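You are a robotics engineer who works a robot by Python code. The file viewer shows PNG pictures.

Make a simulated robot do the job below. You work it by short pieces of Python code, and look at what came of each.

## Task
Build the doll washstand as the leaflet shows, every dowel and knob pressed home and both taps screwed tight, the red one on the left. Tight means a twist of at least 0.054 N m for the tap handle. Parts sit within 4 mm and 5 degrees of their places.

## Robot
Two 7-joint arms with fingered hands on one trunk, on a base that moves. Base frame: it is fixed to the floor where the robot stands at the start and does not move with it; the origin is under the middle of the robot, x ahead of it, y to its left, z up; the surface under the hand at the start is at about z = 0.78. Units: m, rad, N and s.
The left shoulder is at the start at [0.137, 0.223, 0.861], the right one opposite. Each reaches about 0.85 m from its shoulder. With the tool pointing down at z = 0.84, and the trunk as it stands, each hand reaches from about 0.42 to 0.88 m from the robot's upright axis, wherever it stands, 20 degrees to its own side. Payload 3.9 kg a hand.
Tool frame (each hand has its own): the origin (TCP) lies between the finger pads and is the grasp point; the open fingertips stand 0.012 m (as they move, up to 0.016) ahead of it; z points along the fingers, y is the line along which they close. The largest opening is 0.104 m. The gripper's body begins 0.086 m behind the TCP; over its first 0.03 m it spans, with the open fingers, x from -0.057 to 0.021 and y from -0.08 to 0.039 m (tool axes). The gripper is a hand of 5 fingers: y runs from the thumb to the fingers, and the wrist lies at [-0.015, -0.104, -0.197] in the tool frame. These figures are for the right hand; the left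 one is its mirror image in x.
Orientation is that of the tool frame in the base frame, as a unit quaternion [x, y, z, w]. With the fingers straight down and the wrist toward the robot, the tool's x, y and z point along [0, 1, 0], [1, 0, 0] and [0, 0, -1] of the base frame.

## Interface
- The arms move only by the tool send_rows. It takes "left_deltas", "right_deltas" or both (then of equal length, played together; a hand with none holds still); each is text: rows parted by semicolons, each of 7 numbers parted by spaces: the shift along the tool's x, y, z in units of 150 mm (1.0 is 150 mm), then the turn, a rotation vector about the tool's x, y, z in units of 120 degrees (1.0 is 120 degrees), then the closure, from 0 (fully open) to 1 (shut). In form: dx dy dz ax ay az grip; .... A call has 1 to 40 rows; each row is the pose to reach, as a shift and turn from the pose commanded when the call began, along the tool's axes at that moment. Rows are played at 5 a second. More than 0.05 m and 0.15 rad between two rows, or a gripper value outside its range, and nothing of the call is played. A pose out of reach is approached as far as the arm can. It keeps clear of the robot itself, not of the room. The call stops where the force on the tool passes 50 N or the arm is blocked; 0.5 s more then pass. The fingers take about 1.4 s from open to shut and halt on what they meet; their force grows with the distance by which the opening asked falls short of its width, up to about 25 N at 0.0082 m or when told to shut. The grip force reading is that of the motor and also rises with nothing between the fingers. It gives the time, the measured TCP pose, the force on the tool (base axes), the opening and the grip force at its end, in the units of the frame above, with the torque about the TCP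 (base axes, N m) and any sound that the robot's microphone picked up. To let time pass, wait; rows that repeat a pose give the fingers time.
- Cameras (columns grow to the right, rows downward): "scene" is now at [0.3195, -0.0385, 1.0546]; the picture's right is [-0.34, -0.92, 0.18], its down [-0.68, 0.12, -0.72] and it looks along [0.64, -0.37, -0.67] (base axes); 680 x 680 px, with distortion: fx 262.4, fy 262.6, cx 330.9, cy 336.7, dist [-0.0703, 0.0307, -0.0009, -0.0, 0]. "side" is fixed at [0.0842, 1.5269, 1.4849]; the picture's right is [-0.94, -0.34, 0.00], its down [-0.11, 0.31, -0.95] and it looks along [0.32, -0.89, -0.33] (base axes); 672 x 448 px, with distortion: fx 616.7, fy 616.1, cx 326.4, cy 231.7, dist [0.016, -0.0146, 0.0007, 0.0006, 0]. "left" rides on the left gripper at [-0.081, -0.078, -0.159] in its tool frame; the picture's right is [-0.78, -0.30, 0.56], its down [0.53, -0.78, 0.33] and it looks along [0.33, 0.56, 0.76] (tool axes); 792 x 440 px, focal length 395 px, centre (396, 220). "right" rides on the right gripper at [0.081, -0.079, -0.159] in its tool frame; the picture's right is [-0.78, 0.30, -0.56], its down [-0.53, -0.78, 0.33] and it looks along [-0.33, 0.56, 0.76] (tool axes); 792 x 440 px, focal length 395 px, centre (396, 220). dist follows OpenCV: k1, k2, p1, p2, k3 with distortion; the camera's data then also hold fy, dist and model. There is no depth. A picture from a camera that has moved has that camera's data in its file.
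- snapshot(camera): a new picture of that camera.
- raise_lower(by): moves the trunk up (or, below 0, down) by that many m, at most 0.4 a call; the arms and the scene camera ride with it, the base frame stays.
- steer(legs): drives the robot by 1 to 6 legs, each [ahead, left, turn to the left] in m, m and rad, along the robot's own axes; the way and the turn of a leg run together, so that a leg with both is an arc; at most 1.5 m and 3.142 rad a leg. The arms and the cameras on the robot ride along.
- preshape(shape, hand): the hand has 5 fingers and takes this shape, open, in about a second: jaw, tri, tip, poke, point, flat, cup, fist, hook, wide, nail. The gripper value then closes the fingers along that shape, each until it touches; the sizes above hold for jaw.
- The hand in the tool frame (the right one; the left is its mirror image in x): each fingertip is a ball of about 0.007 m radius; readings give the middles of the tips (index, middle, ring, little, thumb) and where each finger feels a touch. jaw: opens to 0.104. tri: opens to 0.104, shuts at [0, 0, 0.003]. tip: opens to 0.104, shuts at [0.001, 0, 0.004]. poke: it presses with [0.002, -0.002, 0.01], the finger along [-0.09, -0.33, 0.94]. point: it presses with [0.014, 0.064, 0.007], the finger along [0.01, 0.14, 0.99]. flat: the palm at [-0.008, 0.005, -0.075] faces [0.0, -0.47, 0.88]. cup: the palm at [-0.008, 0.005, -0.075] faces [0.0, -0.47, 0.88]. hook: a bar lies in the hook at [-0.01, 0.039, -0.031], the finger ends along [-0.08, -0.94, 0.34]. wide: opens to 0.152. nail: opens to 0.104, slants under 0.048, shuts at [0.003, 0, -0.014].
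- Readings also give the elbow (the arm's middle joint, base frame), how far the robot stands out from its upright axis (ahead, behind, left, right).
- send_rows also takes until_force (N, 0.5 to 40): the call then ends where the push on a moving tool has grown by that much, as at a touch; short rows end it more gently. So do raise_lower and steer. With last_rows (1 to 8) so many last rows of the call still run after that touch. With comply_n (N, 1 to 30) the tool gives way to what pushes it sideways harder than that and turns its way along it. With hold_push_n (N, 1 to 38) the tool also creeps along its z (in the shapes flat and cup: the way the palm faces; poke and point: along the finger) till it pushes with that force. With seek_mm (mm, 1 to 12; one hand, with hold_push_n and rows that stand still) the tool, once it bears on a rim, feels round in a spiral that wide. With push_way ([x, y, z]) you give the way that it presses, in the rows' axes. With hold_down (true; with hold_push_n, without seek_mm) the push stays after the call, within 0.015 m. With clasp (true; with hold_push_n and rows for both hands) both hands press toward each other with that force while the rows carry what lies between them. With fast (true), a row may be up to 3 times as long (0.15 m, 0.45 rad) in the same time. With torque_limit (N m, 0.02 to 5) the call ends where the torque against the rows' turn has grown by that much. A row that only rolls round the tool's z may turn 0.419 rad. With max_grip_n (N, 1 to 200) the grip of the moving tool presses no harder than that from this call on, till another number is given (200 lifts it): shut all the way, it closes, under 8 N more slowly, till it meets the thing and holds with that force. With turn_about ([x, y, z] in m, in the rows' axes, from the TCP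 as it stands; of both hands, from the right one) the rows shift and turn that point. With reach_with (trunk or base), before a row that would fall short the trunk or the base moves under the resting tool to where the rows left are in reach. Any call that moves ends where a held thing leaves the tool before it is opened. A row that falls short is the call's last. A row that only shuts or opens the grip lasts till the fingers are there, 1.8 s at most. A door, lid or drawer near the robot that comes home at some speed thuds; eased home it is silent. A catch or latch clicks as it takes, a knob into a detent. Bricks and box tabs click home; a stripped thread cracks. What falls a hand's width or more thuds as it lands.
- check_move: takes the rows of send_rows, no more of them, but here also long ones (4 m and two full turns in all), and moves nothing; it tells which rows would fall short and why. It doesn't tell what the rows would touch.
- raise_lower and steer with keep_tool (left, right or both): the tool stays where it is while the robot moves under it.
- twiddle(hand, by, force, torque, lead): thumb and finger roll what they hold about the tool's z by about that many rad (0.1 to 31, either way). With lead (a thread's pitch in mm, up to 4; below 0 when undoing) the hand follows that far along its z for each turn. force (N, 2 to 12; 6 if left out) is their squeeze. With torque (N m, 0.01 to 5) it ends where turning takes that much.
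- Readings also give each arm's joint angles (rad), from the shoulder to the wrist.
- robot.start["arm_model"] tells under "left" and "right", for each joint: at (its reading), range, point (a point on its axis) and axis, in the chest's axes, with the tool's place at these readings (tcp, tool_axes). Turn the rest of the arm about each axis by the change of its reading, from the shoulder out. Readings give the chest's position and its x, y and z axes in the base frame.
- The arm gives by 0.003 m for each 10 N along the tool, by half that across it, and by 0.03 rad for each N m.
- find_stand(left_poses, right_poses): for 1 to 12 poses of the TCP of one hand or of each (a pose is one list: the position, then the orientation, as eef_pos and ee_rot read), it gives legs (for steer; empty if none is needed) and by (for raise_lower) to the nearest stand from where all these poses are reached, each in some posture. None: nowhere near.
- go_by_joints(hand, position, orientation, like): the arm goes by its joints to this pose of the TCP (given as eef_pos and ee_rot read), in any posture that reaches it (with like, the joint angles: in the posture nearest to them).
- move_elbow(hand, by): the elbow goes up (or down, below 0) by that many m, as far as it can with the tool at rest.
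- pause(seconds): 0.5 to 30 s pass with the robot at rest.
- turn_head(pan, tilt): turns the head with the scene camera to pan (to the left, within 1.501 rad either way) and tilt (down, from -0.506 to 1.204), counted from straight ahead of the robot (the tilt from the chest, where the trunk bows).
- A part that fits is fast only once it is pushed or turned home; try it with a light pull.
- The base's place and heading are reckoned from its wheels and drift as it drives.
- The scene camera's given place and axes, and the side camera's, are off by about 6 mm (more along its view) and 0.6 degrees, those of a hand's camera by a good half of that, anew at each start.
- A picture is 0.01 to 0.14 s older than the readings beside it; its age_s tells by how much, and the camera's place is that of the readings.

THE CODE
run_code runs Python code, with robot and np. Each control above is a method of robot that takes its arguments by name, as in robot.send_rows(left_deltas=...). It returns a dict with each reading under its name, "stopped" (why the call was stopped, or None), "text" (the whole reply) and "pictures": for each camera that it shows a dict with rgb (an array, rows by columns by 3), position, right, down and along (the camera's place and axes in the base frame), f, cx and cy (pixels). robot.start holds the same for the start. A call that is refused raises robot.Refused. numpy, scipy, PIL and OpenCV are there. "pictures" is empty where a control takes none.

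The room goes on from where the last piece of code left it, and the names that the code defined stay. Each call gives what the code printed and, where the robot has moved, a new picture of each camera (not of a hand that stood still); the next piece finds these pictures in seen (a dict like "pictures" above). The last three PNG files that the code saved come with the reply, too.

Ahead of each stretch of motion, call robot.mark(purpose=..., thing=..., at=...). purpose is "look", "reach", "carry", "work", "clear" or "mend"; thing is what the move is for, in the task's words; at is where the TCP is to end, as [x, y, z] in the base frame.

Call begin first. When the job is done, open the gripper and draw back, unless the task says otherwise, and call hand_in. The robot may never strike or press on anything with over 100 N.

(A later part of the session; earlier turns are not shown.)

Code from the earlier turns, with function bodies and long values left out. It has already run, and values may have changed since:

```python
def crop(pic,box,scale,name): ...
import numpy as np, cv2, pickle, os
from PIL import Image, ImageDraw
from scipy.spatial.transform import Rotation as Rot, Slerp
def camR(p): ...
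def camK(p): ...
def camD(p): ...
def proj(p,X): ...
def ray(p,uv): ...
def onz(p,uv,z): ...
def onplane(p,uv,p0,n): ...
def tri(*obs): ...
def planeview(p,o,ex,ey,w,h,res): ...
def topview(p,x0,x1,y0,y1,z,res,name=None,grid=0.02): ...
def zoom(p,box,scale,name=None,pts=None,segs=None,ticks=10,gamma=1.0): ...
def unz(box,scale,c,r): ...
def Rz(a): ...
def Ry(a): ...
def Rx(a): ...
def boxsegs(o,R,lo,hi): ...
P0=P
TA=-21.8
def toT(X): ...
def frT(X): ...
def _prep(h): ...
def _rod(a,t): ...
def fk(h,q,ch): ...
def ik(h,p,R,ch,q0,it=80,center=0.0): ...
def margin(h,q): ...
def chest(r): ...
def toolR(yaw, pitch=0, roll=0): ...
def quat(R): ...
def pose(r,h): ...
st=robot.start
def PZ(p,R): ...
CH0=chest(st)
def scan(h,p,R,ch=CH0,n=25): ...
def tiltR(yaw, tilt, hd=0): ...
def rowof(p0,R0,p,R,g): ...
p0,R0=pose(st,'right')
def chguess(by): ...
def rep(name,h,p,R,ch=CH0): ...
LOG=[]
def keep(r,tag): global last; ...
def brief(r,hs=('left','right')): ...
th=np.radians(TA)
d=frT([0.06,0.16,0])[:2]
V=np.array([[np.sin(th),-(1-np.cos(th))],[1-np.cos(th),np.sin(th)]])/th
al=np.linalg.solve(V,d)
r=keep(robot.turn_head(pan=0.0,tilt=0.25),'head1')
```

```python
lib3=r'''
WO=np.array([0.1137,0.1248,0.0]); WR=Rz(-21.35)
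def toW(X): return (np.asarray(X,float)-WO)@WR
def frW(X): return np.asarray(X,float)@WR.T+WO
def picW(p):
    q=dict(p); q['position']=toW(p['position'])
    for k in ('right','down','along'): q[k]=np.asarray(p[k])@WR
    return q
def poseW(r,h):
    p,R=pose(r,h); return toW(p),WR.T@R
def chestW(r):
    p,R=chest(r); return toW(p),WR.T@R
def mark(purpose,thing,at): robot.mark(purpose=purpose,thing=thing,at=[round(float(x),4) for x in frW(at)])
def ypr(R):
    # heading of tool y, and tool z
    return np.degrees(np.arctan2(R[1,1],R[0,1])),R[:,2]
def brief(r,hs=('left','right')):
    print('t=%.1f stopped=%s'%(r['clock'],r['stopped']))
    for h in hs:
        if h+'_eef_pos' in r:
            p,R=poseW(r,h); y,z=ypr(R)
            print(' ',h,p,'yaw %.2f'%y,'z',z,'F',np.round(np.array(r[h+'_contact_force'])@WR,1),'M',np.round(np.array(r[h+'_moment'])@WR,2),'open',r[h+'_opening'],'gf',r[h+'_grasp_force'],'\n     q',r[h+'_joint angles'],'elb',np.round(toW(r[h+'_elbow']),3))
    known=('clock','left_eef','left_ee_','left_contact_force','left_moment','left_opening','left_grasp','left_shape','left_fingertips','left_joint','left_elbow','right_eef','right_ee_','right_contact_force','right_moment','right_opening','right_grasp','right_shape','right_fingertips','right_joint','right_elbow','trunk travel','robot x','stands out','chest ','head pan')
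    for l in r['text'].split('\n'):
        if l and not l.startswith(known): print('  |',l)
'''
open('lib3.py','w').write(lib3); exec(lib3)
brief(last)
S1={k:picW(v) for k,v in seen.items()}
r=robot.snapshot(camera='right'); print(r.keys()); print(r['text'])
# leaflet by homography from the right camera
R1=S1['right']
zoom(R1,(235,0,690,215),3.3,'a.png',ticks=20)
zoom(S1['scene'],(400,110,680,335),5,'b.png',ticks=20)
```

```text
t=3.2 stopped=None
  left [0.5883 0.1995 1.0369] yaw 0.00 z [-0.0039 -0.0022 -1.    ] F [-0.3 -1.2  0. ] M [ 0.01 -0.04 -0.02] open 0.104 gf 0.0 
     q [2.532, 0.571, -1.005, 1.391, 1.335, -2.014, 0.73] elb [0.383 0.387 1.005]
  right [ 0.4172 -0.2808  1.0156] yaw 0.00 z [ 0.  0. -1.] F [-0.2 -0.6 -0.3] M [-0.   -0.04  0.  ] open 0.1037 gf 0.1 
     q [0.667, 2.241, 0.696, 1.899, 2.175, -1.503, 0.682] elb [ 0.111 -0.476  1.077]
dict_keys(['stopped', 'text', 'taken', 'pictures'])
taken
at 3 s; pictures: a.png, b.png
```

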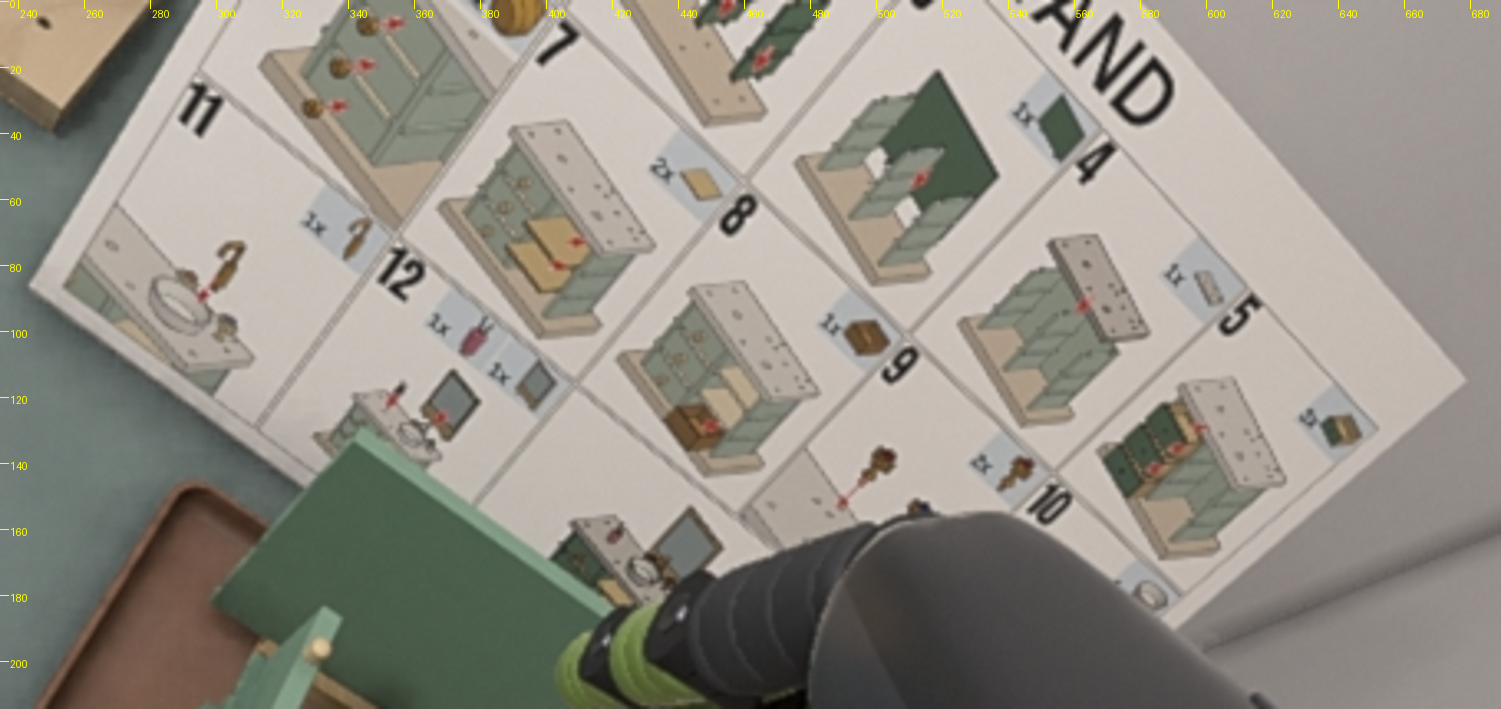

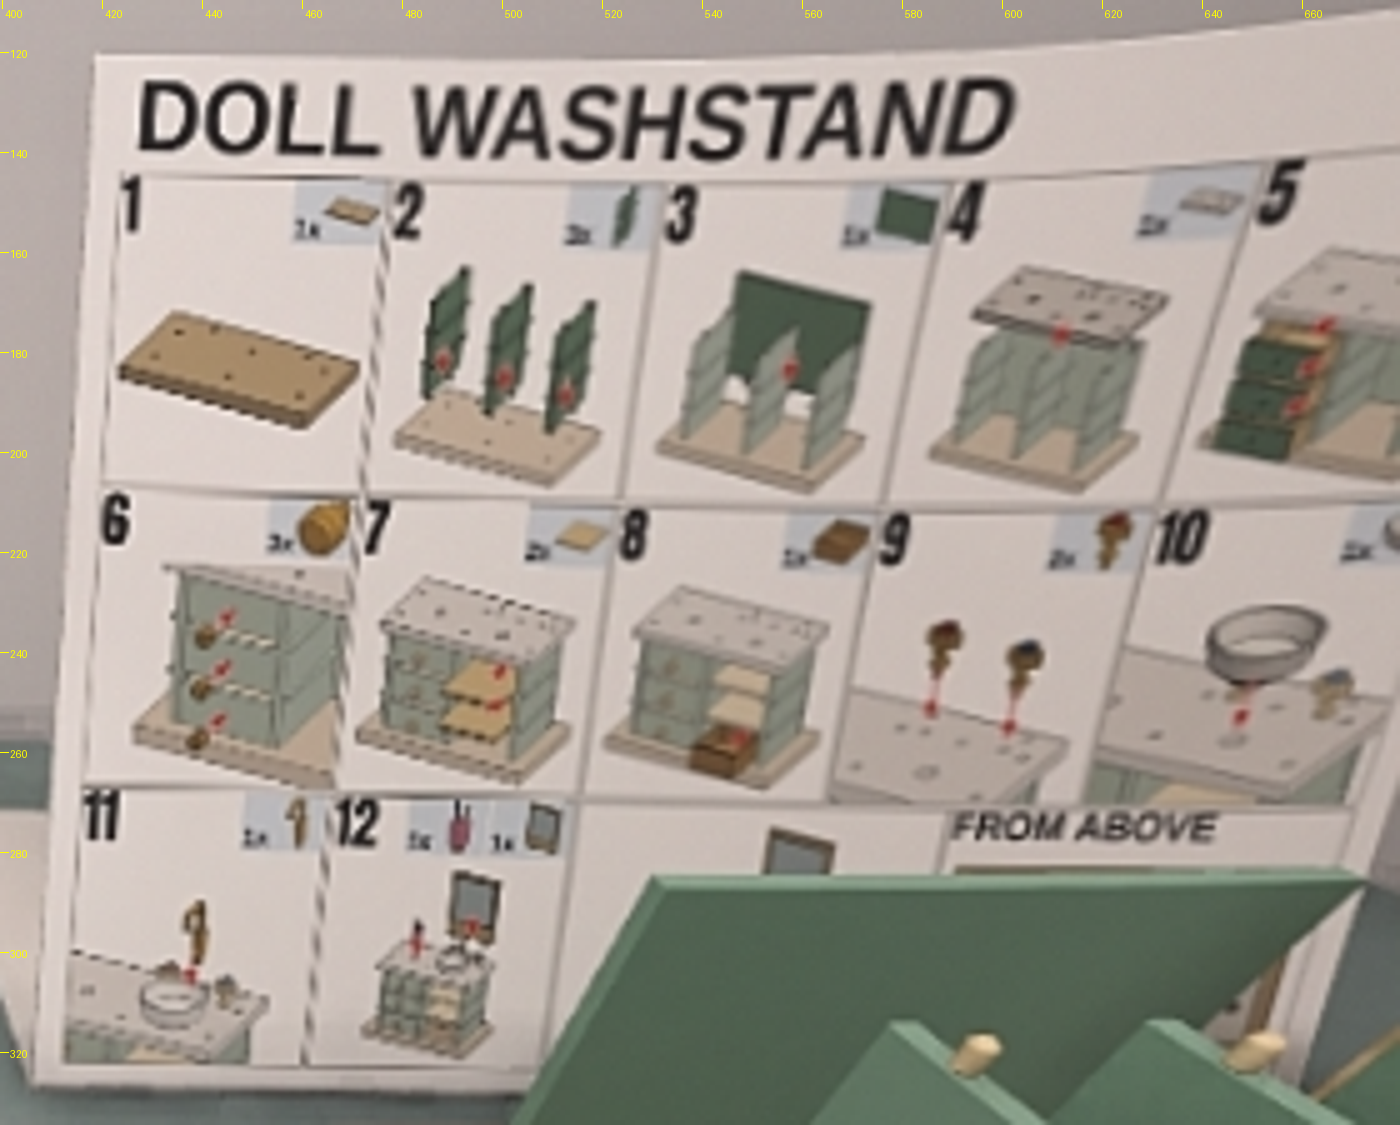

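```python
def camtool(p,r,h):
    t,R=pose(r,h); return R.T@(p['position']-t), np.degrees(Rot.from_matrix(camR(p)@R).as_rotvec())
for h in ('left','right'):
    print(h,camtool(P0[h],st,h)); print(h,camtool(seen[h],last,h))
    s=robot.snapshot(camera=h)['pictures'][h]; print(s['position'],seen[h]['position'],s['age_s'], np.abs(s['rgb'].astype(int)-seen[h]['rgb']).mean())
print(P0['left']['position']-np.array([0,0,0]), S1['left']['position'], P0['right']['position'],S1['right']['position'])
print(open('pics/'+sorted(os.listdir('pics'))[-2]).read()[:600] if sorted(os.listdir('pics'))[-2].endswith('json') else sorted(os.listdir('pics')))
zoom(S1['left'],(500,0,780,200),5,'a.png',ticks=20)
zoom(S1['scene'],(260,255,400,320),10,'b.png',ticks=10)
```

```text
left (array([-0.0821, -0.0782, -0.159 ]), array([ 38.6067,  38.5852, 143.6512]))
left (array([-0.0807, -0.0769, -0.158 ]), array([ 38.9397,  38.5845, 143.4804]))
[0.6339 0.0493 1.1954] [0.6339 0.0493 1.1954] 0.036 0.8424051117232936
right (array([ 0.0825, -0.0795, -0.1587]), array([  38.4855,  -38.7242, -143.5696]))
right (array([ 0.0806, -0.0755, -0.159 ]), array([  38.5771,  -38.2953, -143.6244]))
[ 0.359  -0.186   1.1746] [ 0.359  -0.186   1.1746] 0.047 12.200772880318334
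[0.5126 0.1197 1.1965] [0.512  0.1191 1.1954] [ 0.3415 -0.1974  1.1731] [ 0.3416 -0.2002  1.1746]
{"position": [0.359, -0.186, 1.1746], "right": [-0.0053, -0.8309, 0.5563], "down": [-0.919, -0.2153, -0.3302], "along": [0.3942, -0.513, -0.7625], "f": 395.0, "cx": 396.0, "cy": 220.0, "age_s": 0.047}
at 3 s; pictures: a.png, b.png
```

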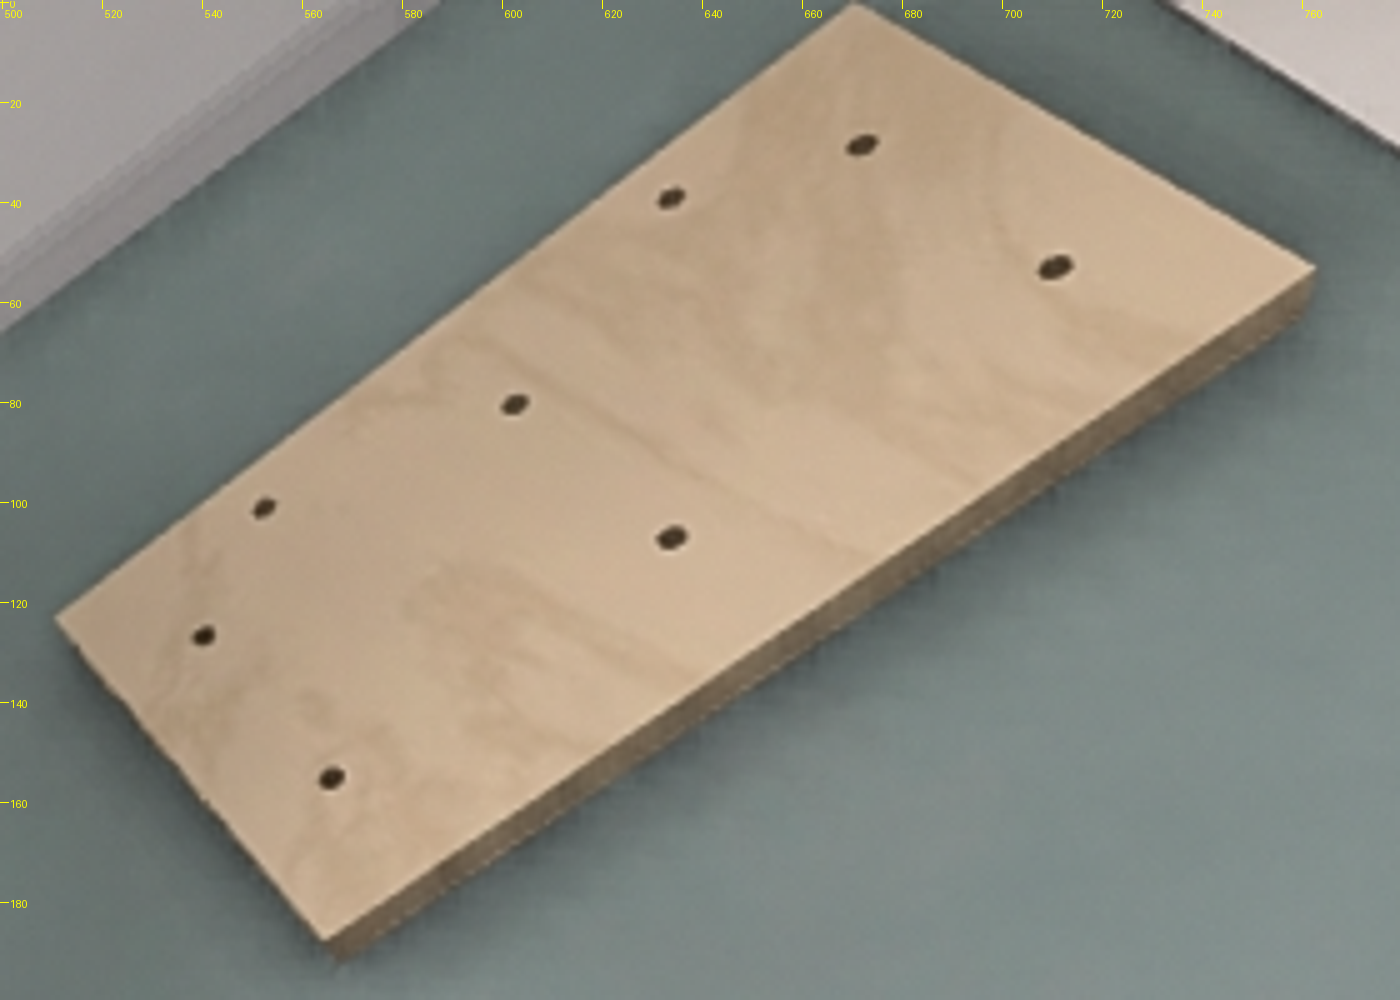

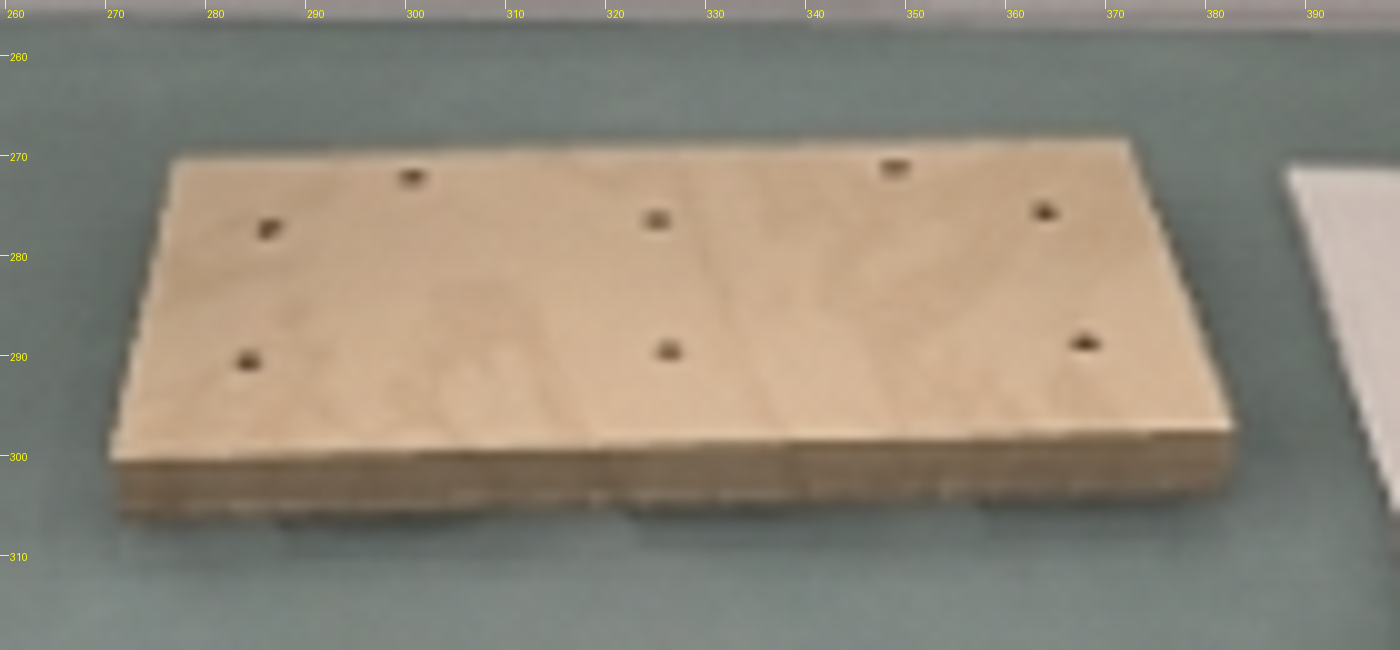

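```python
lib4=r'''
from scipy.optimize import least_squares
from scipy import ndimage as ndi
def blob(p,uv,rad=7,dark=True):
    # centroid of a dark spot near uv
    g=p['rgb'].astype(float).mean(2); uv=np.array(uv,float)
    for _ in range(3):
        u0,v0=np.round(uv).astype(int); r=int(np.ceil(rad))
        if u0-r<0 or v0-r<0 or u0+r>=g.shape[1] or v0+r>=g.shape[0]: return None
        w=g[v0-r:v0+r+1,u0-r:u0+r+1]; V,U=np.mgrid[v0-r:v0+r+1,u0-r:u0+r+1]
        rr=np.hypot(U-uv[0],V-uv[1]); bg=np.median(w[(rr>rad*0.75)&(rr<=rad)]); 
        d=(bg-w) if dark else (w-bg); d=d*(rr<=rad); mx=d.max()
        if mx<15: return None
        d=np.clip((d/mx-0.2)/0.5,0,1); uv=np.array([(d*U).sum(),(d*V).sum()])/d.sum()
    return uv
'''
open('lib4.py','w').write(lib4); exec(lib4)
Lc=S1['left']; Sc=S1['scene']
HN=['LF','LB','MF','MB','RF','RB','BL','BR']
uvL=[blob(Lc,unz((500,0),5,*c),7) for c in [(331,778),(204,636),(672,538),(515,404),(1056,267),(862,145),(264,508),(671,198)]]
uvS=[blob(Sc,unz((260,255),10,*c),4) for c in [(248,361),(269,229),(669,351),(657,220),(1085,343),(1045,212),(412,178),(895,168)]]
cL=[unz((500,0),5,*c) for c in [(324,941),(55,618),(1317,267),(856,1)]]
cS=[unz((260,255),10,*c) for c in [(108,461),(172,158),(1236,428),(1128,138)]]
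for n,a,b in zip(HN+['cLF','cLB','cRF','cRB'],uvL+cL,uvS+cS):
    print(n,*tri((Lc,a),(Sc,b)),onz(Lc,a,0.794),onz(Sc,b,0.794))
print(onplane(Lc,unz((500,0),5,340,966),onz(Lc,cL[0],0.794),[1,0,0]))
print(onplane(Sc,unz((260,255),10,114,519),onz(Sc,cS[0],0.794),[1,0,0]))
```

```text
LF [0.7412 0.0838 0.8036] [0.08974063445596313, 0.04871111658982914] [0.7469 0.0828 0.794 ] [0.7569 0.0871 0.794 ]
LB [0.7897 0.0864 0.804 ] [0.033812195876380485, 0.017979260371601236] [0.7968 0.0856 0.794 ] [0.808  0.0898 0.794 ]
MF [0.7464 0.0075 0.8024] [0.2757726302375674, 0.13080512440438113] [0.7513 0.0053 0.794 ] [0.7604 0.0076 0.794 ]
MB [0.7946 0.0104 0.8029] [0.21512712724108873, 0.10103930723134115] [0.8009 0.0081 0.794 ] [0.8112 0.0106 0.794 ]
RF [ 0.7518 -0.0696  0.8005] [0.694961891249725, 0.28152737247545034] [ 0.7555 -0.0722  0.794 ] [ 0.7631 -0.0719  0.794 ]
RB [ 0.8    -0.0666  0.8015] [0.7982824644921045, 0.32483544478055937] [ 0.8052 -0.0694  0.794 ] [ 0.8147 -0.0691  0.794 ]
BL [0.8084 0.0602 0.8057] [0.5589319900140417, 0.2828223683044743] [0.817 0.059 0.794] [0.8315 0.0626 0.794 ]
BR [ 0.8152 -0.0374  0.8039] [0.9438652012710752, 0.40459199282886765] [ 0.8225 -0.0405  0.794 ] [ 0.8354 -0.0396  0.794 ]
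cLF [0.7103 0.104  0.8028] [0.46667289214169705, 0.2663925960258687] [0.715  0.1032 0.794 ] [0.7233 0.108  0.794 ]
cLB [0.8172 0.1097 0.8055] [0.12599722457568507, 0.06831631290443067] [0.8262 0.1093 0.794 ] [0.8394 0.1149 0.794 ]
cRF [ 0.7227 -0.0932  0.8008] [1.0626481302052215, 0.40616803710981547] [ 0.726 -0.096  0.794] [ 0.7339 -0.0964  0.794 ]
cRB [ 0.8311 -0.0866  0.802 ] [1.1665532564283836, 0.45588515868862345] [ 0.8371 -0.0897  0.794 ] [ 0.8481 -0.0902  0.794 ]
[0.715  0.103  0.7801]
[0.7233 0.1088 0.7814]
at 3 s; pictures: none, as the robot has not moved
```

```python
lib5=r'''
CAMT={'left':np.array([-0.081,-0.078,-0.159]),'right':np.array([0.081,-0.079,-0.159])}
def dense(start,wps,blend=0.03):
    # start=(p,R,g); wps: list of (p,R,g) (None keeps the last); rounded corners
    P=[np.array(start[0],float)];Q=[start[1]];G=[start[2]]
    for p,R,g in wps:
        P.append(P[-1] if p is None else np.array(p,float));Q.append(Q[-1] if R is None else R);G.append(G[-1] if g is None else g)
    ps=[P[0]];qs=[Rot.from_matrix(Q[0]).as_quat()];gs=[G[0]]
    for i in range(len(P)-1):
        rv=Rot.from_matrix(Q[i].T@Q[i+1]).as_rotvec()
        L=max(np.linalg.norm(P[i+1]-P[i]),np.linalg.norm(rv)/3,abs(G[i+1]-G[i])*0.1,1e-4)
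        n=int(np.ceil(L/0.001))
        for t in np.arange(1,n+1)/n:
            ps.append(P[i]+(P[i+1]-P[i])*t); q=Rot.from_matrix(Q[i]@Rot.from_rotvec(rv*t).as_matrix()).as_quat()
            qs.append(q if q@qs[-1]>0 else -q); gs.append(G[i]+(G[i+1]-G[i])*t)
    A=np.c_[np.array(ps),np.array(qs),np.array(gs)]
    w=min(int(blend/0.001),len(A)-1)
    if w>1 and len(wps)>1:
        pad=np.r_[2*A[0]-A[w:0:-1],A,2*A[-1]-A[-2:-w-2:-1]]
        k=np.hanning(2*w+1);k/=k.sum()
        B=np.stack([np.convolve(pad[:,j],k,'valid') for j in range(8)],1); B[0]=A[0];B[-1]=A[-1]; A=B
    return A
def sample(A,n,ease):
    t=np.arange(1,n+1)/n
    if ease and n>2:
        tt=np.linspace(0,1,400); a=min(0.45,2.0/n); b=min(0.5,3.0/n)
        v=np.minimum(1,np.minimum(0.25+tt/a*0.75,0.12+(1-tt)/b*0.88)); s=np.r_[0,np.cumsum((v[1:]+v[:-1])/2)]; t=np.interp(t,tt,s/s[-1])
    x=t*(len(A)-1); B=np.stack([np.interp(x,np.arange(len(A)),A[:,j]) for j in range(8)],1)
    return [(b[:3],Rot.from_quat(b[3:7]).as_matrix(),float(np.clip(b[7],0,1))) for b in B]
def steps(start,seq):
    s=[start]+list(seq)
    return max(np.linalg.norm(a[0]-b[0]) for a,b in zip(s,s[1:])),max(Rot.from_matrix(a[1].T@b[1]).magnitude() for a,b in zip(s,s[1:]))
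def plan(paths,step=0.04,blend=0.03,ease=True,nmin=1,astep=None):
    D={h:dense(CMD[h],w,blend) for h,w in paths.items()}
    astep=astep or min(0.145,step*3.6)
    for n in range(nmin,400):
        S={h:sample(A,n,ease) for h,A in D.items()}
        if all(steps(CMD[h],s)[0]<=step+1e-9 and steps(CMD[h],s)[1]<=astep for h,s in S.items()): return S
def rows(h,seq):
    p0,R0,_=CMD[h]; return '; '.join(rowof(p0,R0,p,R,g) for p,R,g in seq)
def rowof(p0,R0,p,R,g):
    d=R0.T@(np.asarray(p)-p0)/0.15; a=Rot.from_matrix(R0.T@R).as_rotvec()/np.radians(120)
    return ' '.join('%.5f'%x for x in (*d,*a,g))
def simq(h,seq,q=None,ch=None):
    q=np.array(last[h+'_joint angles'] if q is None else q); ch=ch or chestW(last); out=[]
    for p,R,g in seq:
        q,e,pts=ik(h,p,R,ch,q,it=30); out.append((q,e,pts[3],pts[5]))
    return out
def check(S,sim=True):
    kw={}
    for h,s in S.items():
        idx=np.unique(np.round(np.linspace(0,len(s)-1,min(len(s),40))).astype(int)); kw[h+'_deltas']=rows(h,[s[i] for i in idx])
        if sim:
            o=simq(h,s); print(h,len(s),'rows; sim err %.4f'%max(x[1] for x in o),'margin %.2f'%min(margin(h,x[0]).min() for x in o),'elbow zmin %.2f'%min(x[2][2] for x in o),'q end',np.round(o[-1][0],2),'elb',np.round(o[-1][2],2))
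    t=robot.check_move(**kw)['text']; t='\n'.join(l for l in t.split('\n') if 'fingertips at' not in l); print(t); return 'would fall short' not in t
def measured(r,h):
    p,R=poseW(r,h)
    if h in r.get('pictures',{}):
        c=picW(r['pictures'][h]); p=(p+c['position']-R@CAMT[h])/2
    return p,R
def resync(h,r=None,g=None):
    p,R=measured(r or last,h); CMD[h]=(p,R,CMD[h][2] if g is None else g)
def play(S,tag='',quiet=False,**kw):
    n=len(next(iter(S.values())))
    for i in range(0,n,40):
        part={h:s[i:i+40] for h,s in S.items()}
        r=robot.send_rows(**{h+'_deltas':rows(h,s) for h,s in part.items()},**kw); keep(r,tag)
        free=r['stopped'] is None and not any(k in kw for k in ('hold_push_n','comply_n'))
        for h,s in part.items():
            if free: CMD[h]=s[-1]
            else: resync(h,r,s[-1][2])
        r['cmd']=dict(CMD)
        if r['stopped']: break
    if not quiet:
        brief(r,S.keys())
        for h in S: p,R=measured(r,h); print('  meas-cmd',h,np.round((p-CMD[h][0])*1000,1),np.round(np.degrees(Rot.from_matrix(R@CMD[h][1].T).as_rotvec()),2))
    return r
def go(h,wps,tag='',step=0.04,blend=0.03,ease=True,nmin=1,hold=0,**kw):
    S=plan({h:wps},step,blend,ease,nmin); S[h]+=[S[h][-1]]*hold
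    return play(S,tag,**kw)
def snap(*cams):
    return {c:picW(robot.snapshot(camera=c)['pictures'][c]) for c in cams}
def shape(s,h):
    r=keep(robot.preshape(shape=s,hand=h),'shape'); CMD[h]=(CMD[h][0],CMD[h][1],0.0); print(h,s,r[h+'_opening'],r[h+'_fingertips']); return r
'''
open('lib5.py','w').write(lib5); exec(lib5)
CMD={'left':(np.array([0.59,0.20,1.037]),toolR(0),0.0),'right':(np.array([0.42,-0.28,1.015]),toolR(0),0.0)}
gb=np.array([0.776,0.004,0.0]); Rb=toolR(3.3)
S=plan({'left':[(gb+[-0.05,0.03,0.90],Rb,0.1),(gb+[0,0,0.845],Rb,0.1),(gb+[0,0,0.79],Rb,0.1)]})
check(S)
```

```text
left 12 rows; sim err 0.0002 margin 0.03 elbow zmin 0.90 q end [ 2.15  0.04 -1.29  0.88  0.98 -1.44  0.86] elb [0.46 0.22 0.9 ]
every row is in reach
at 3 s; pictures: scene, side
```

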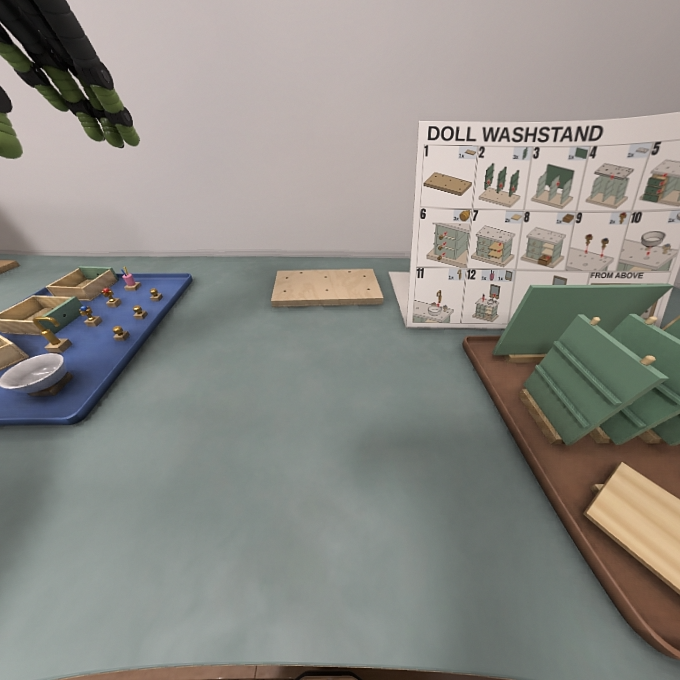

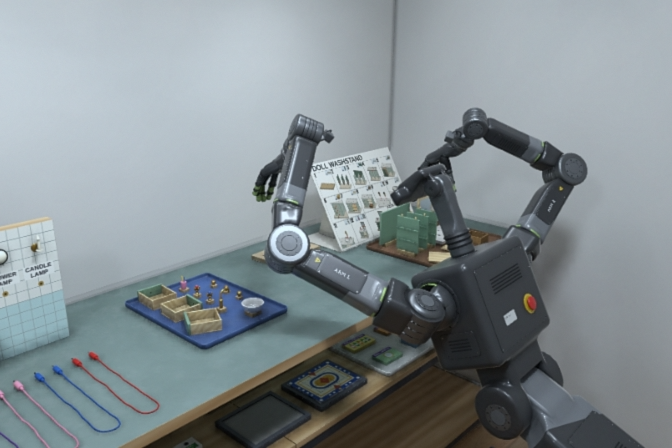

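```python
mark('reach','base board',gb+[0,0,0.83])
shape('wide','left')
r=go('left',[(gb+[-0.05,0.03,0.90],Rb,0.1),(gb+[0,0,0.85],Rb,0.12),(gb+[0,0,0.828],Rb,0.12)],'board_hover')
print(r['left_fingertips'], r['pictures'].keys())
```

```text
left wide 0.1484 [[-0.0057, 0.082, -0.013], [0.0108, 0.0801, -0.0101], [0.0281, 0.0825, -0.0147], [0.045, 0.0751, -0.0346], [-0.0006, -0.0841, -0.0151]]
t=7.5 stopped=None
  left [0.7745 0.0052 0.8279] yaw 3.05 z [-0.0023  0.0038 -1.    ] F [-0.2  0.3 -0.4] M [-0.02 -0.01 -0.02] open 0.1342 gf 0.0 
     q [2.279, 0.035, -1.386, 0.829, 1.131, -1.438, 0.834] elb [0.455 0.215 0.94 ]
  | left joints allow a turn about the tool's z of: [1.047, -0.524]
  meas-cmd left [-1.5  1.2 -0.1] [ 0.22  0.13 -0.25]
[[-0.0053, 0.0743, -0.0069], [0.0111, 0.075, -0.0064], [0.0274, 0.0756, -0.0103], [0.0442, 0.0719, -0.0311], [0.0003, -0.075, -0.0068]] dict_keys([])
at 7 s; pictures: scene, left, side
```

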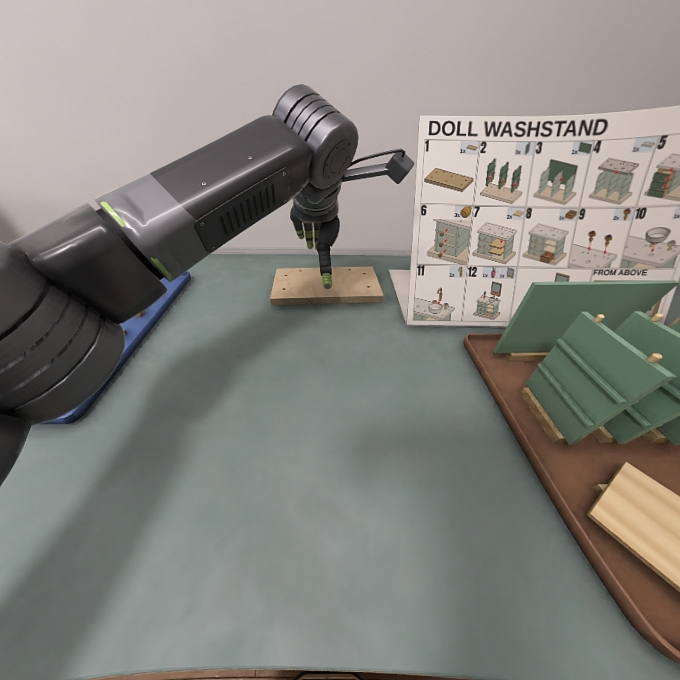

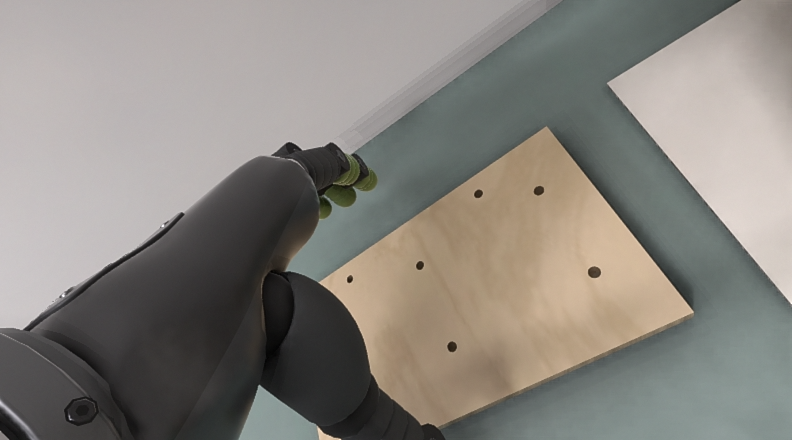

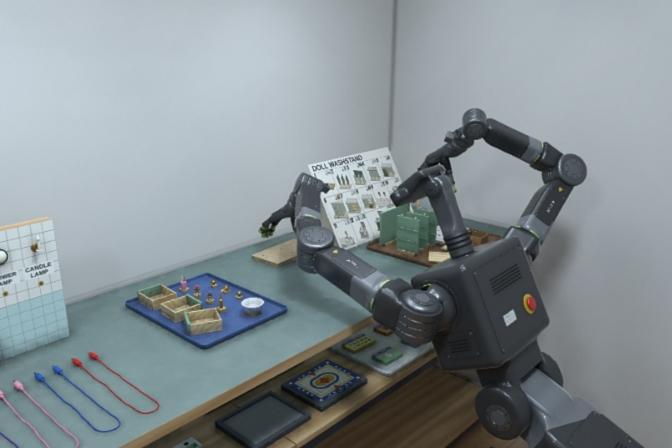

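```python
S2={k:picW(v) for k,v in seen.items()}; L2=S2['left']
uv2={'MF':(452,346),'MB':(420,265),'RF':(594,272),'RB':(539,190),'BL':(350,279),'BR':(478,193)}
uv2={k:blob(L2,v,10) for k,v in uv2.items()}
uv1=dict(zip(HN,uvL))
for k in uv2: print(k,*tri((Lc,uv1[k]),(L2,uv2[k])),onz(L2,uv2[k],0.794))
print(onz(L2,(693.5,313),0.794),onz(L2,(547.5,126.5),0.794))
print(L2['position']-CMD['left'][1]@CAMT['left'],CMD['left'][0])
p,R=CMD['left'][:2]
zoom(L2,(300,120,720,440),3.3,'a.png',pts=np.array([p+R@np.array(t) for t in last['left_fingertips']]),ticks=20)
print(last['chest position'],last['right_eef_pos'],last['trunk travel left (down, up)'])
```

```text
MF [0.7526 0.0045 0.7914] [0.2544223253532334, 0.4910614858942952] [0.7517 0.0032 0.794 ]
MB [0.8028 0.0073 0.7911] [0.11045626838129428, 0.20313694578479696] [0.8012 0.006  0.794 ]
RF [ 0.7571 -0.0738  0.7908] [0.3844527697859741, 0.7781083495456447] [ 0.7559 -0.0741  0.794 ]
RB [ 0.8077 -0.0712  0.7903] [0.1576214243728925, 0.3049076194580025] [ 0.8055 -0.0714  0.794 ]
BL [0.819  0.0585 0.7912] [0.06935664000724687, 0.1215751204440176] [0.8173 0.0565 0.794 ]
BR [ 0.825  -0.0419  0.7906] [0.06995606792627135, 0.13081554059947192] [ 0.8228 -0.0426  0.794 ]
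[ 0.726  -0.0974  0.794 ] [ 0.8366 -0.0918  0.794 ]
[0.776  0.0051 0.8266] [0.776 0.004 0.828]
[0.211, 0.0845, 0.8767] [0.4015, -0.2901, 1.0135] [-0.025, 0.366]
at 7 s; pictures: a.png
```

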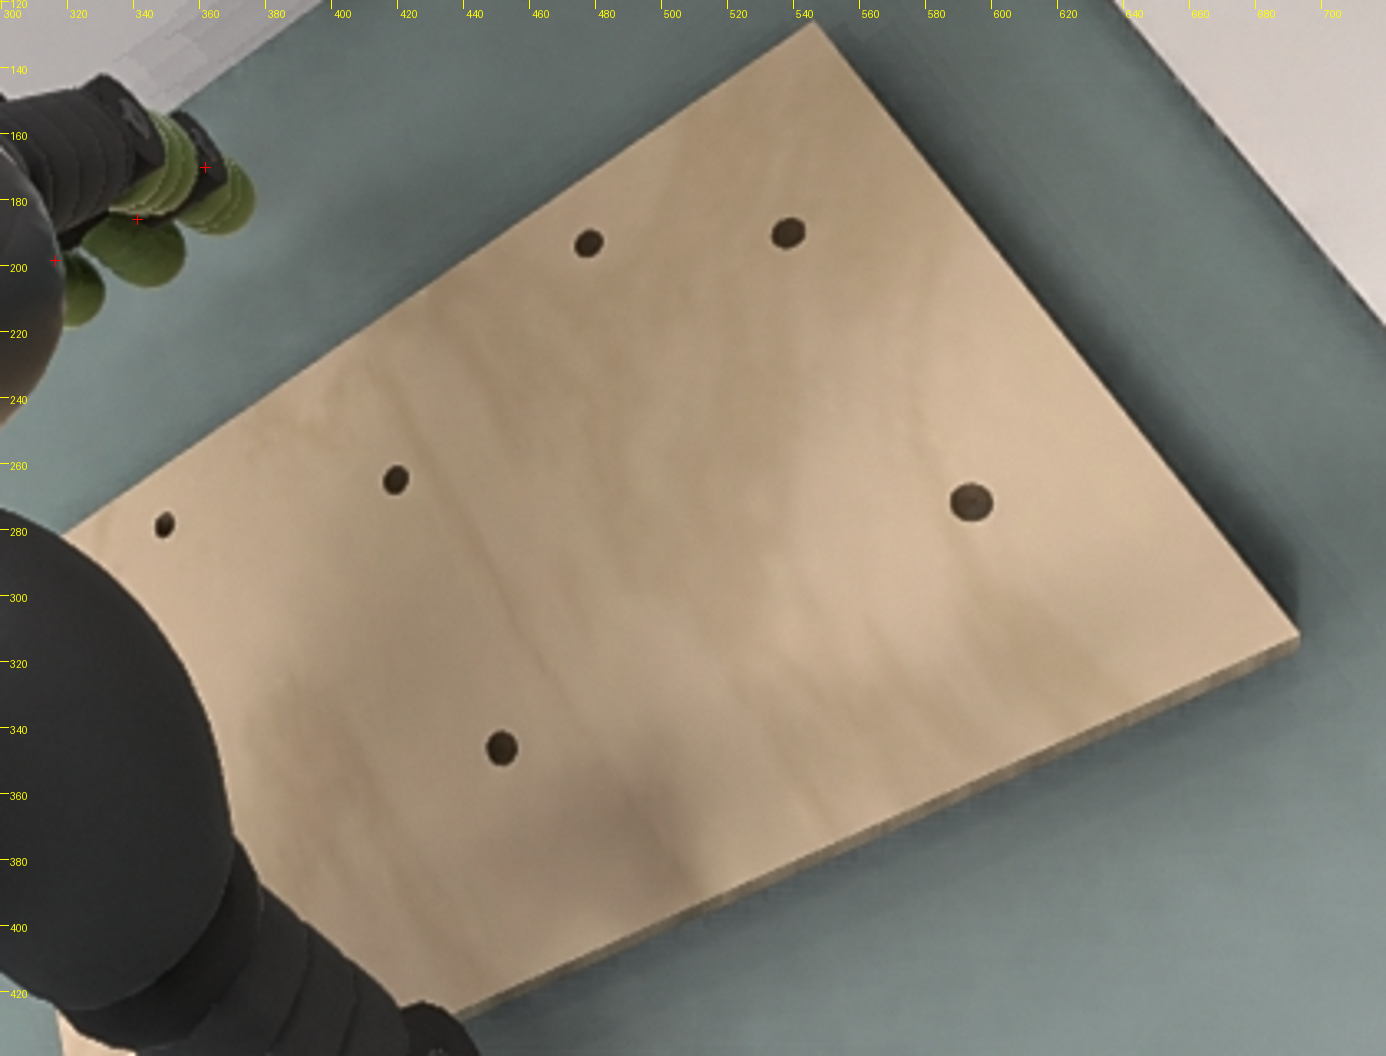

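```python
gb=np.array([0.781,0.004,0.0])
mark('reach','base board',gb+[0,0,0.7895])
r=go('left',[(gb+[0,0,0.81],Rb,0.15),(gb+[0,0,0.7895],Rb,0.17)],'board_down',step=0.015,blend=0.008)
r=go('left',[(None,None,0.45)],'board_grip',step=1,max_grip_n=18)
print(r['left_fingertips'])
```

```text
t=8.8 stopped=None
  left [0.7786 0.0055 0.7904] yaw 3.05 z [-0.0023  0.0038 -1.    ] F [-0.  -1.1 -0.3] M [ 0.01 -0.01 -0.01] open 0.127 gf 0.0 
     q [2.211, 0.056, -1.4, 0.88, 1.089, -1.398, 0.874] elb [0.459 0.221 0.916]
  | left joints allow a turn about the tool's z of: [1.047, -0.524]
  meas-cmd left [-2.4  1.5  0.9] [ 0.22  0.13 -0.25]
t=10.2 stopped=None
  left [0.7786 0.0052 0.7925] yaw 3.37 z [ 0.0017 -0.0011 -1.    ] F [0.7 0.3 3.3] M [-0.03  0.04 -0.15] open 0.1055 gf 18.1 
     q [2.213, 0.058, -1.396, 0.88, 1.087, -1.398, 0.878] elb [0.462 0.22  0.916]
  | left_mean force: [2.11, -0.63, 2.2]
  | left_touch: [[-0.0061, 0.0556, -0.0031], [0.0113, 0.056, 0.003], [0.0281, 0.0559, -0.0016], -, [0.0006, -0.0556, -0.0026]]
  | right_mean force: [-0.29, -0.12, -0.21]
  | left joints allow a turn about the tool's z of: [1.047, -0.524]
  meas-cmd left [-2.4  1.2  3. ] [-0.06 -0.1   0.07]
[[-0.0061, 0.0614, 0.0008], [0.0111, 0.0615, 0.0025], [0.0268, 0.0612, -0.0013], [0.0427, 0.0538, -0.0171], [0.0013, -0.0633, 0.0005]]
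at 10 s; pictures: scene, left, side
```

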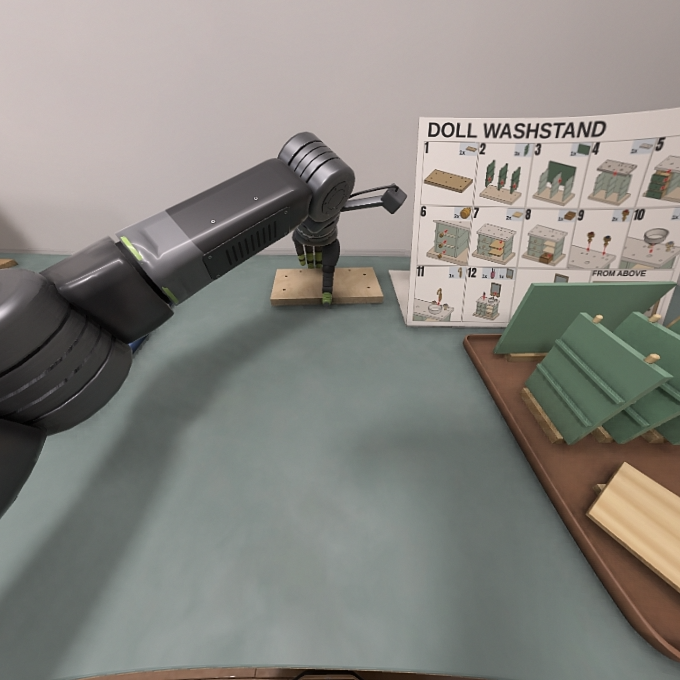

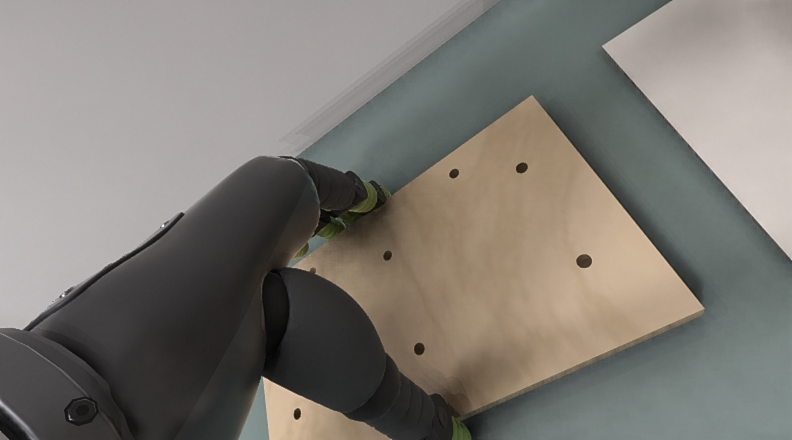

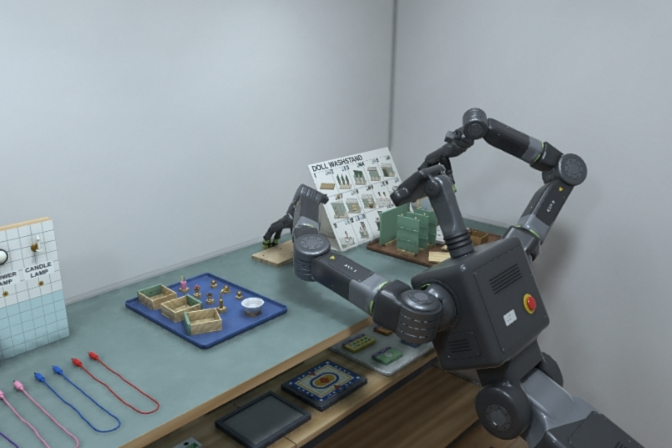

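```python
S3=snap('left','scene')
WB=np.array([0.61,-0.01,0.0])
mark('carry','base board',WB+[0,0,0.79])
r=go('left',[(gb+[-0.002,0,0.80],None,None)],'board_lift',step=0.005,ease=False,until_force=12)
if r['stopped'] is None:
    r=go('left',[(gb+[-0.03,0,0.815],None,None),(WB+[0.02,0,0.812],toolR(0),None),(WB+[0,0,0.797],toolR(0),None)],'board_carry',step=0.03,blend=0.015)
```

```text
t=11.3 stopped=None
  left [0.7739 0.0035 0.8071] yaw 3.37 z [ 0.0017 -0.0011 -1.    ] F [-2.2  0.6  7.9] M [-0.02  0.33 -0.02] open 0.0938 gf 17.8 
     q [2.232, 0.052, -1.384, 0.878, 1.094, -1.422, 0.873] elb [0.459 0.217 0.926]
  | left_touch: [[-0.0053, 0.0463, 0.0112], -, -, -, [-0.003, -0.048, 0.0115]]
  | left joints allow a turn about the tool's z of: [1.047, -0.524]
  meas-cmd left [-5.1 -0.5  7.1] [-0.06 -0.1   0.07]
t=12.5 stopped=stopped in row 4 (left hand): the held thing left the tool; the commanded pose is now the measured one
  left [0.7408 0.0028 0.8129] yaw 3.21 z [-0.0044  0.0005 -1.    ] F [-0.4 -0.1 -0.2] M [-0.02  0.01 -0.01] open 0.0843 gf 0.1 
     q [2.257, 0.133, -1.391, 1.091, 1.115, -1.499, 0.988] elb [0.459 0.249 0.925]
  | left joints allow a turn about the tool's z of: [1.396, -0.873]
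  | stopped in row 4 (left hand): the held thing left the tool; the commanded pose is now the measured one
  meas-cmd left [0. 0. 0.] [0. 0. 0.]
at 12 s; pictures: scene, left, side
```

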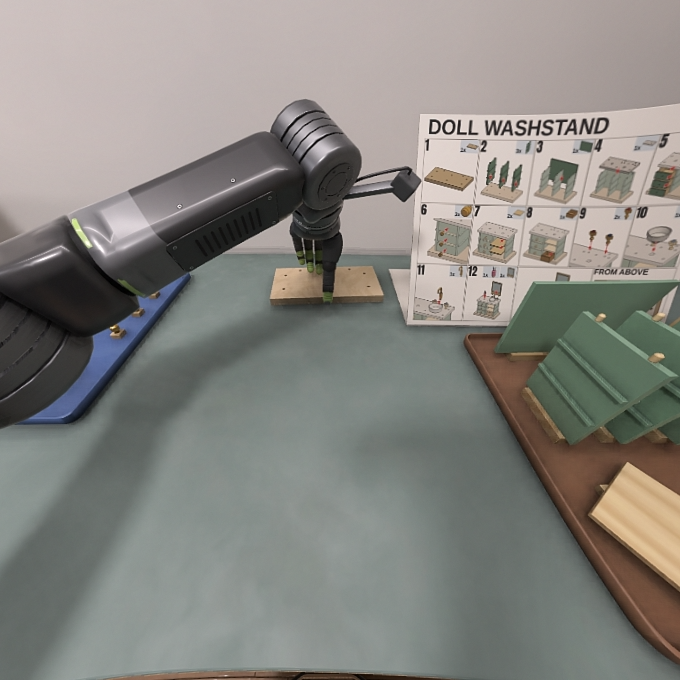

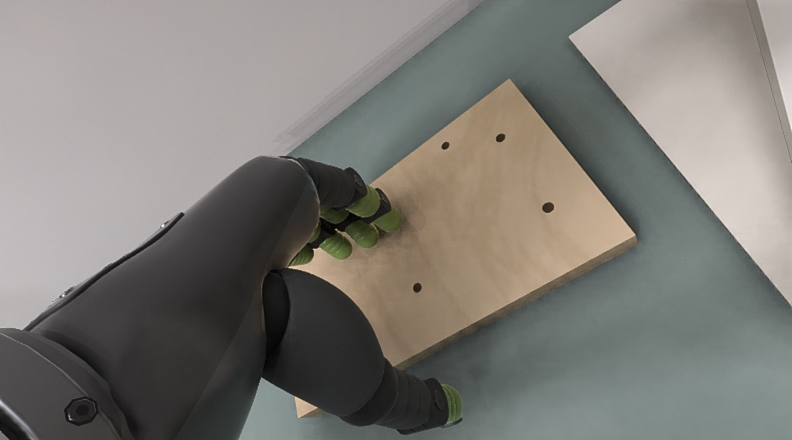

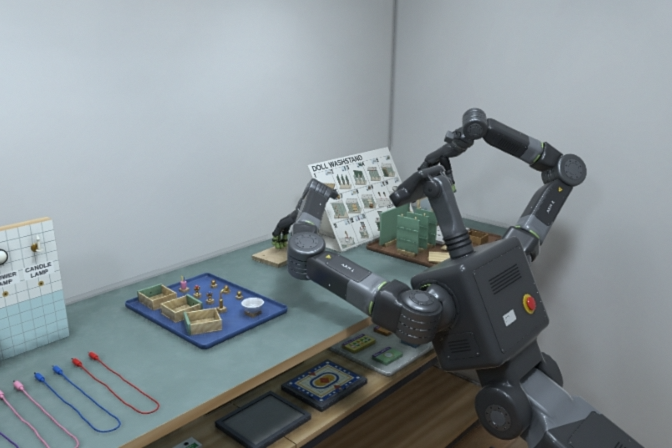

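```python
S4={k:picW(v) for k,v in seen.items()}; L4=S4['left']; L3=S3['left']
print('L3',[onz(L3,blob(L3,v,10),0.791) for v in [(419,348),(388,255),(584,260),(521,167),(454,173)]])
print('L4',[onz(L4,blob(L4,v,10),0.791) for v in [(417,287),(548,207),(500,137),(445,145)]])
print('L2',[onz(L2,uv2[k],0.791) for k in ['MF','MB','RF','RB','BR']])
# board against the leaflet's foot corner
for n,pc,a,b in [('L2',L2,(693.5,313),(607.5,83.5)),('L3',L3,(704,310),(602.5,45.5)),('L4',L4,(636,237),(569,37.5))]:
    print(n,onz(pc,a,0.791)-onz(pc,b,0.779))
ims=[zoom(s['scene'],(260,250,420,330),8) for s in (S2,S3,S4)]
W_=Image.new('RGB',(1280,640*3))
for i,im in enumerate(ims): W_.paste(im,(0,640*i))
W_.save('a.png')
zoom(L3,(280,150,520,440),4,'b.png',ticks=20)
```

```text
L3 [array([0.7509, 0.0048, 0.791 ]), array([0.8008, 0.0074, 0.791 ]), array([ 0.7553, -0.0732,  0.791 ]), array([ 0.8052, -0.0705,  0.791 ]), array([ 0.8225, -0.0414,  0.791 ])]
L4 [array([0.752 , 0.0064, 0.791 ]), array([ 0.757 , -0.0725,  0.791 ]), array([ 0.8075, -0.0693,  0.791 ]), array([ 0.8248, -0.0398,  0.791 ])]
L2 [array([0.7524, 0.0045, 0.791 ]), array([0.8028, 0.0073, 0.791 ]), array([ 0.7568, -0.074 ,  0.791 ]), array([ 0.8071, -0.0712,  0.791 ]), array([ 0.8247, -0.042 ,  0.791 ])]
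L2 [-0.1239  0.0323  0.012 ]
L3 [-0.1234  0.0322  0.012 ]
L4 [-0.1244  0.0318  0.012 ]
at 12 s; pictures: a.png, b.png
```

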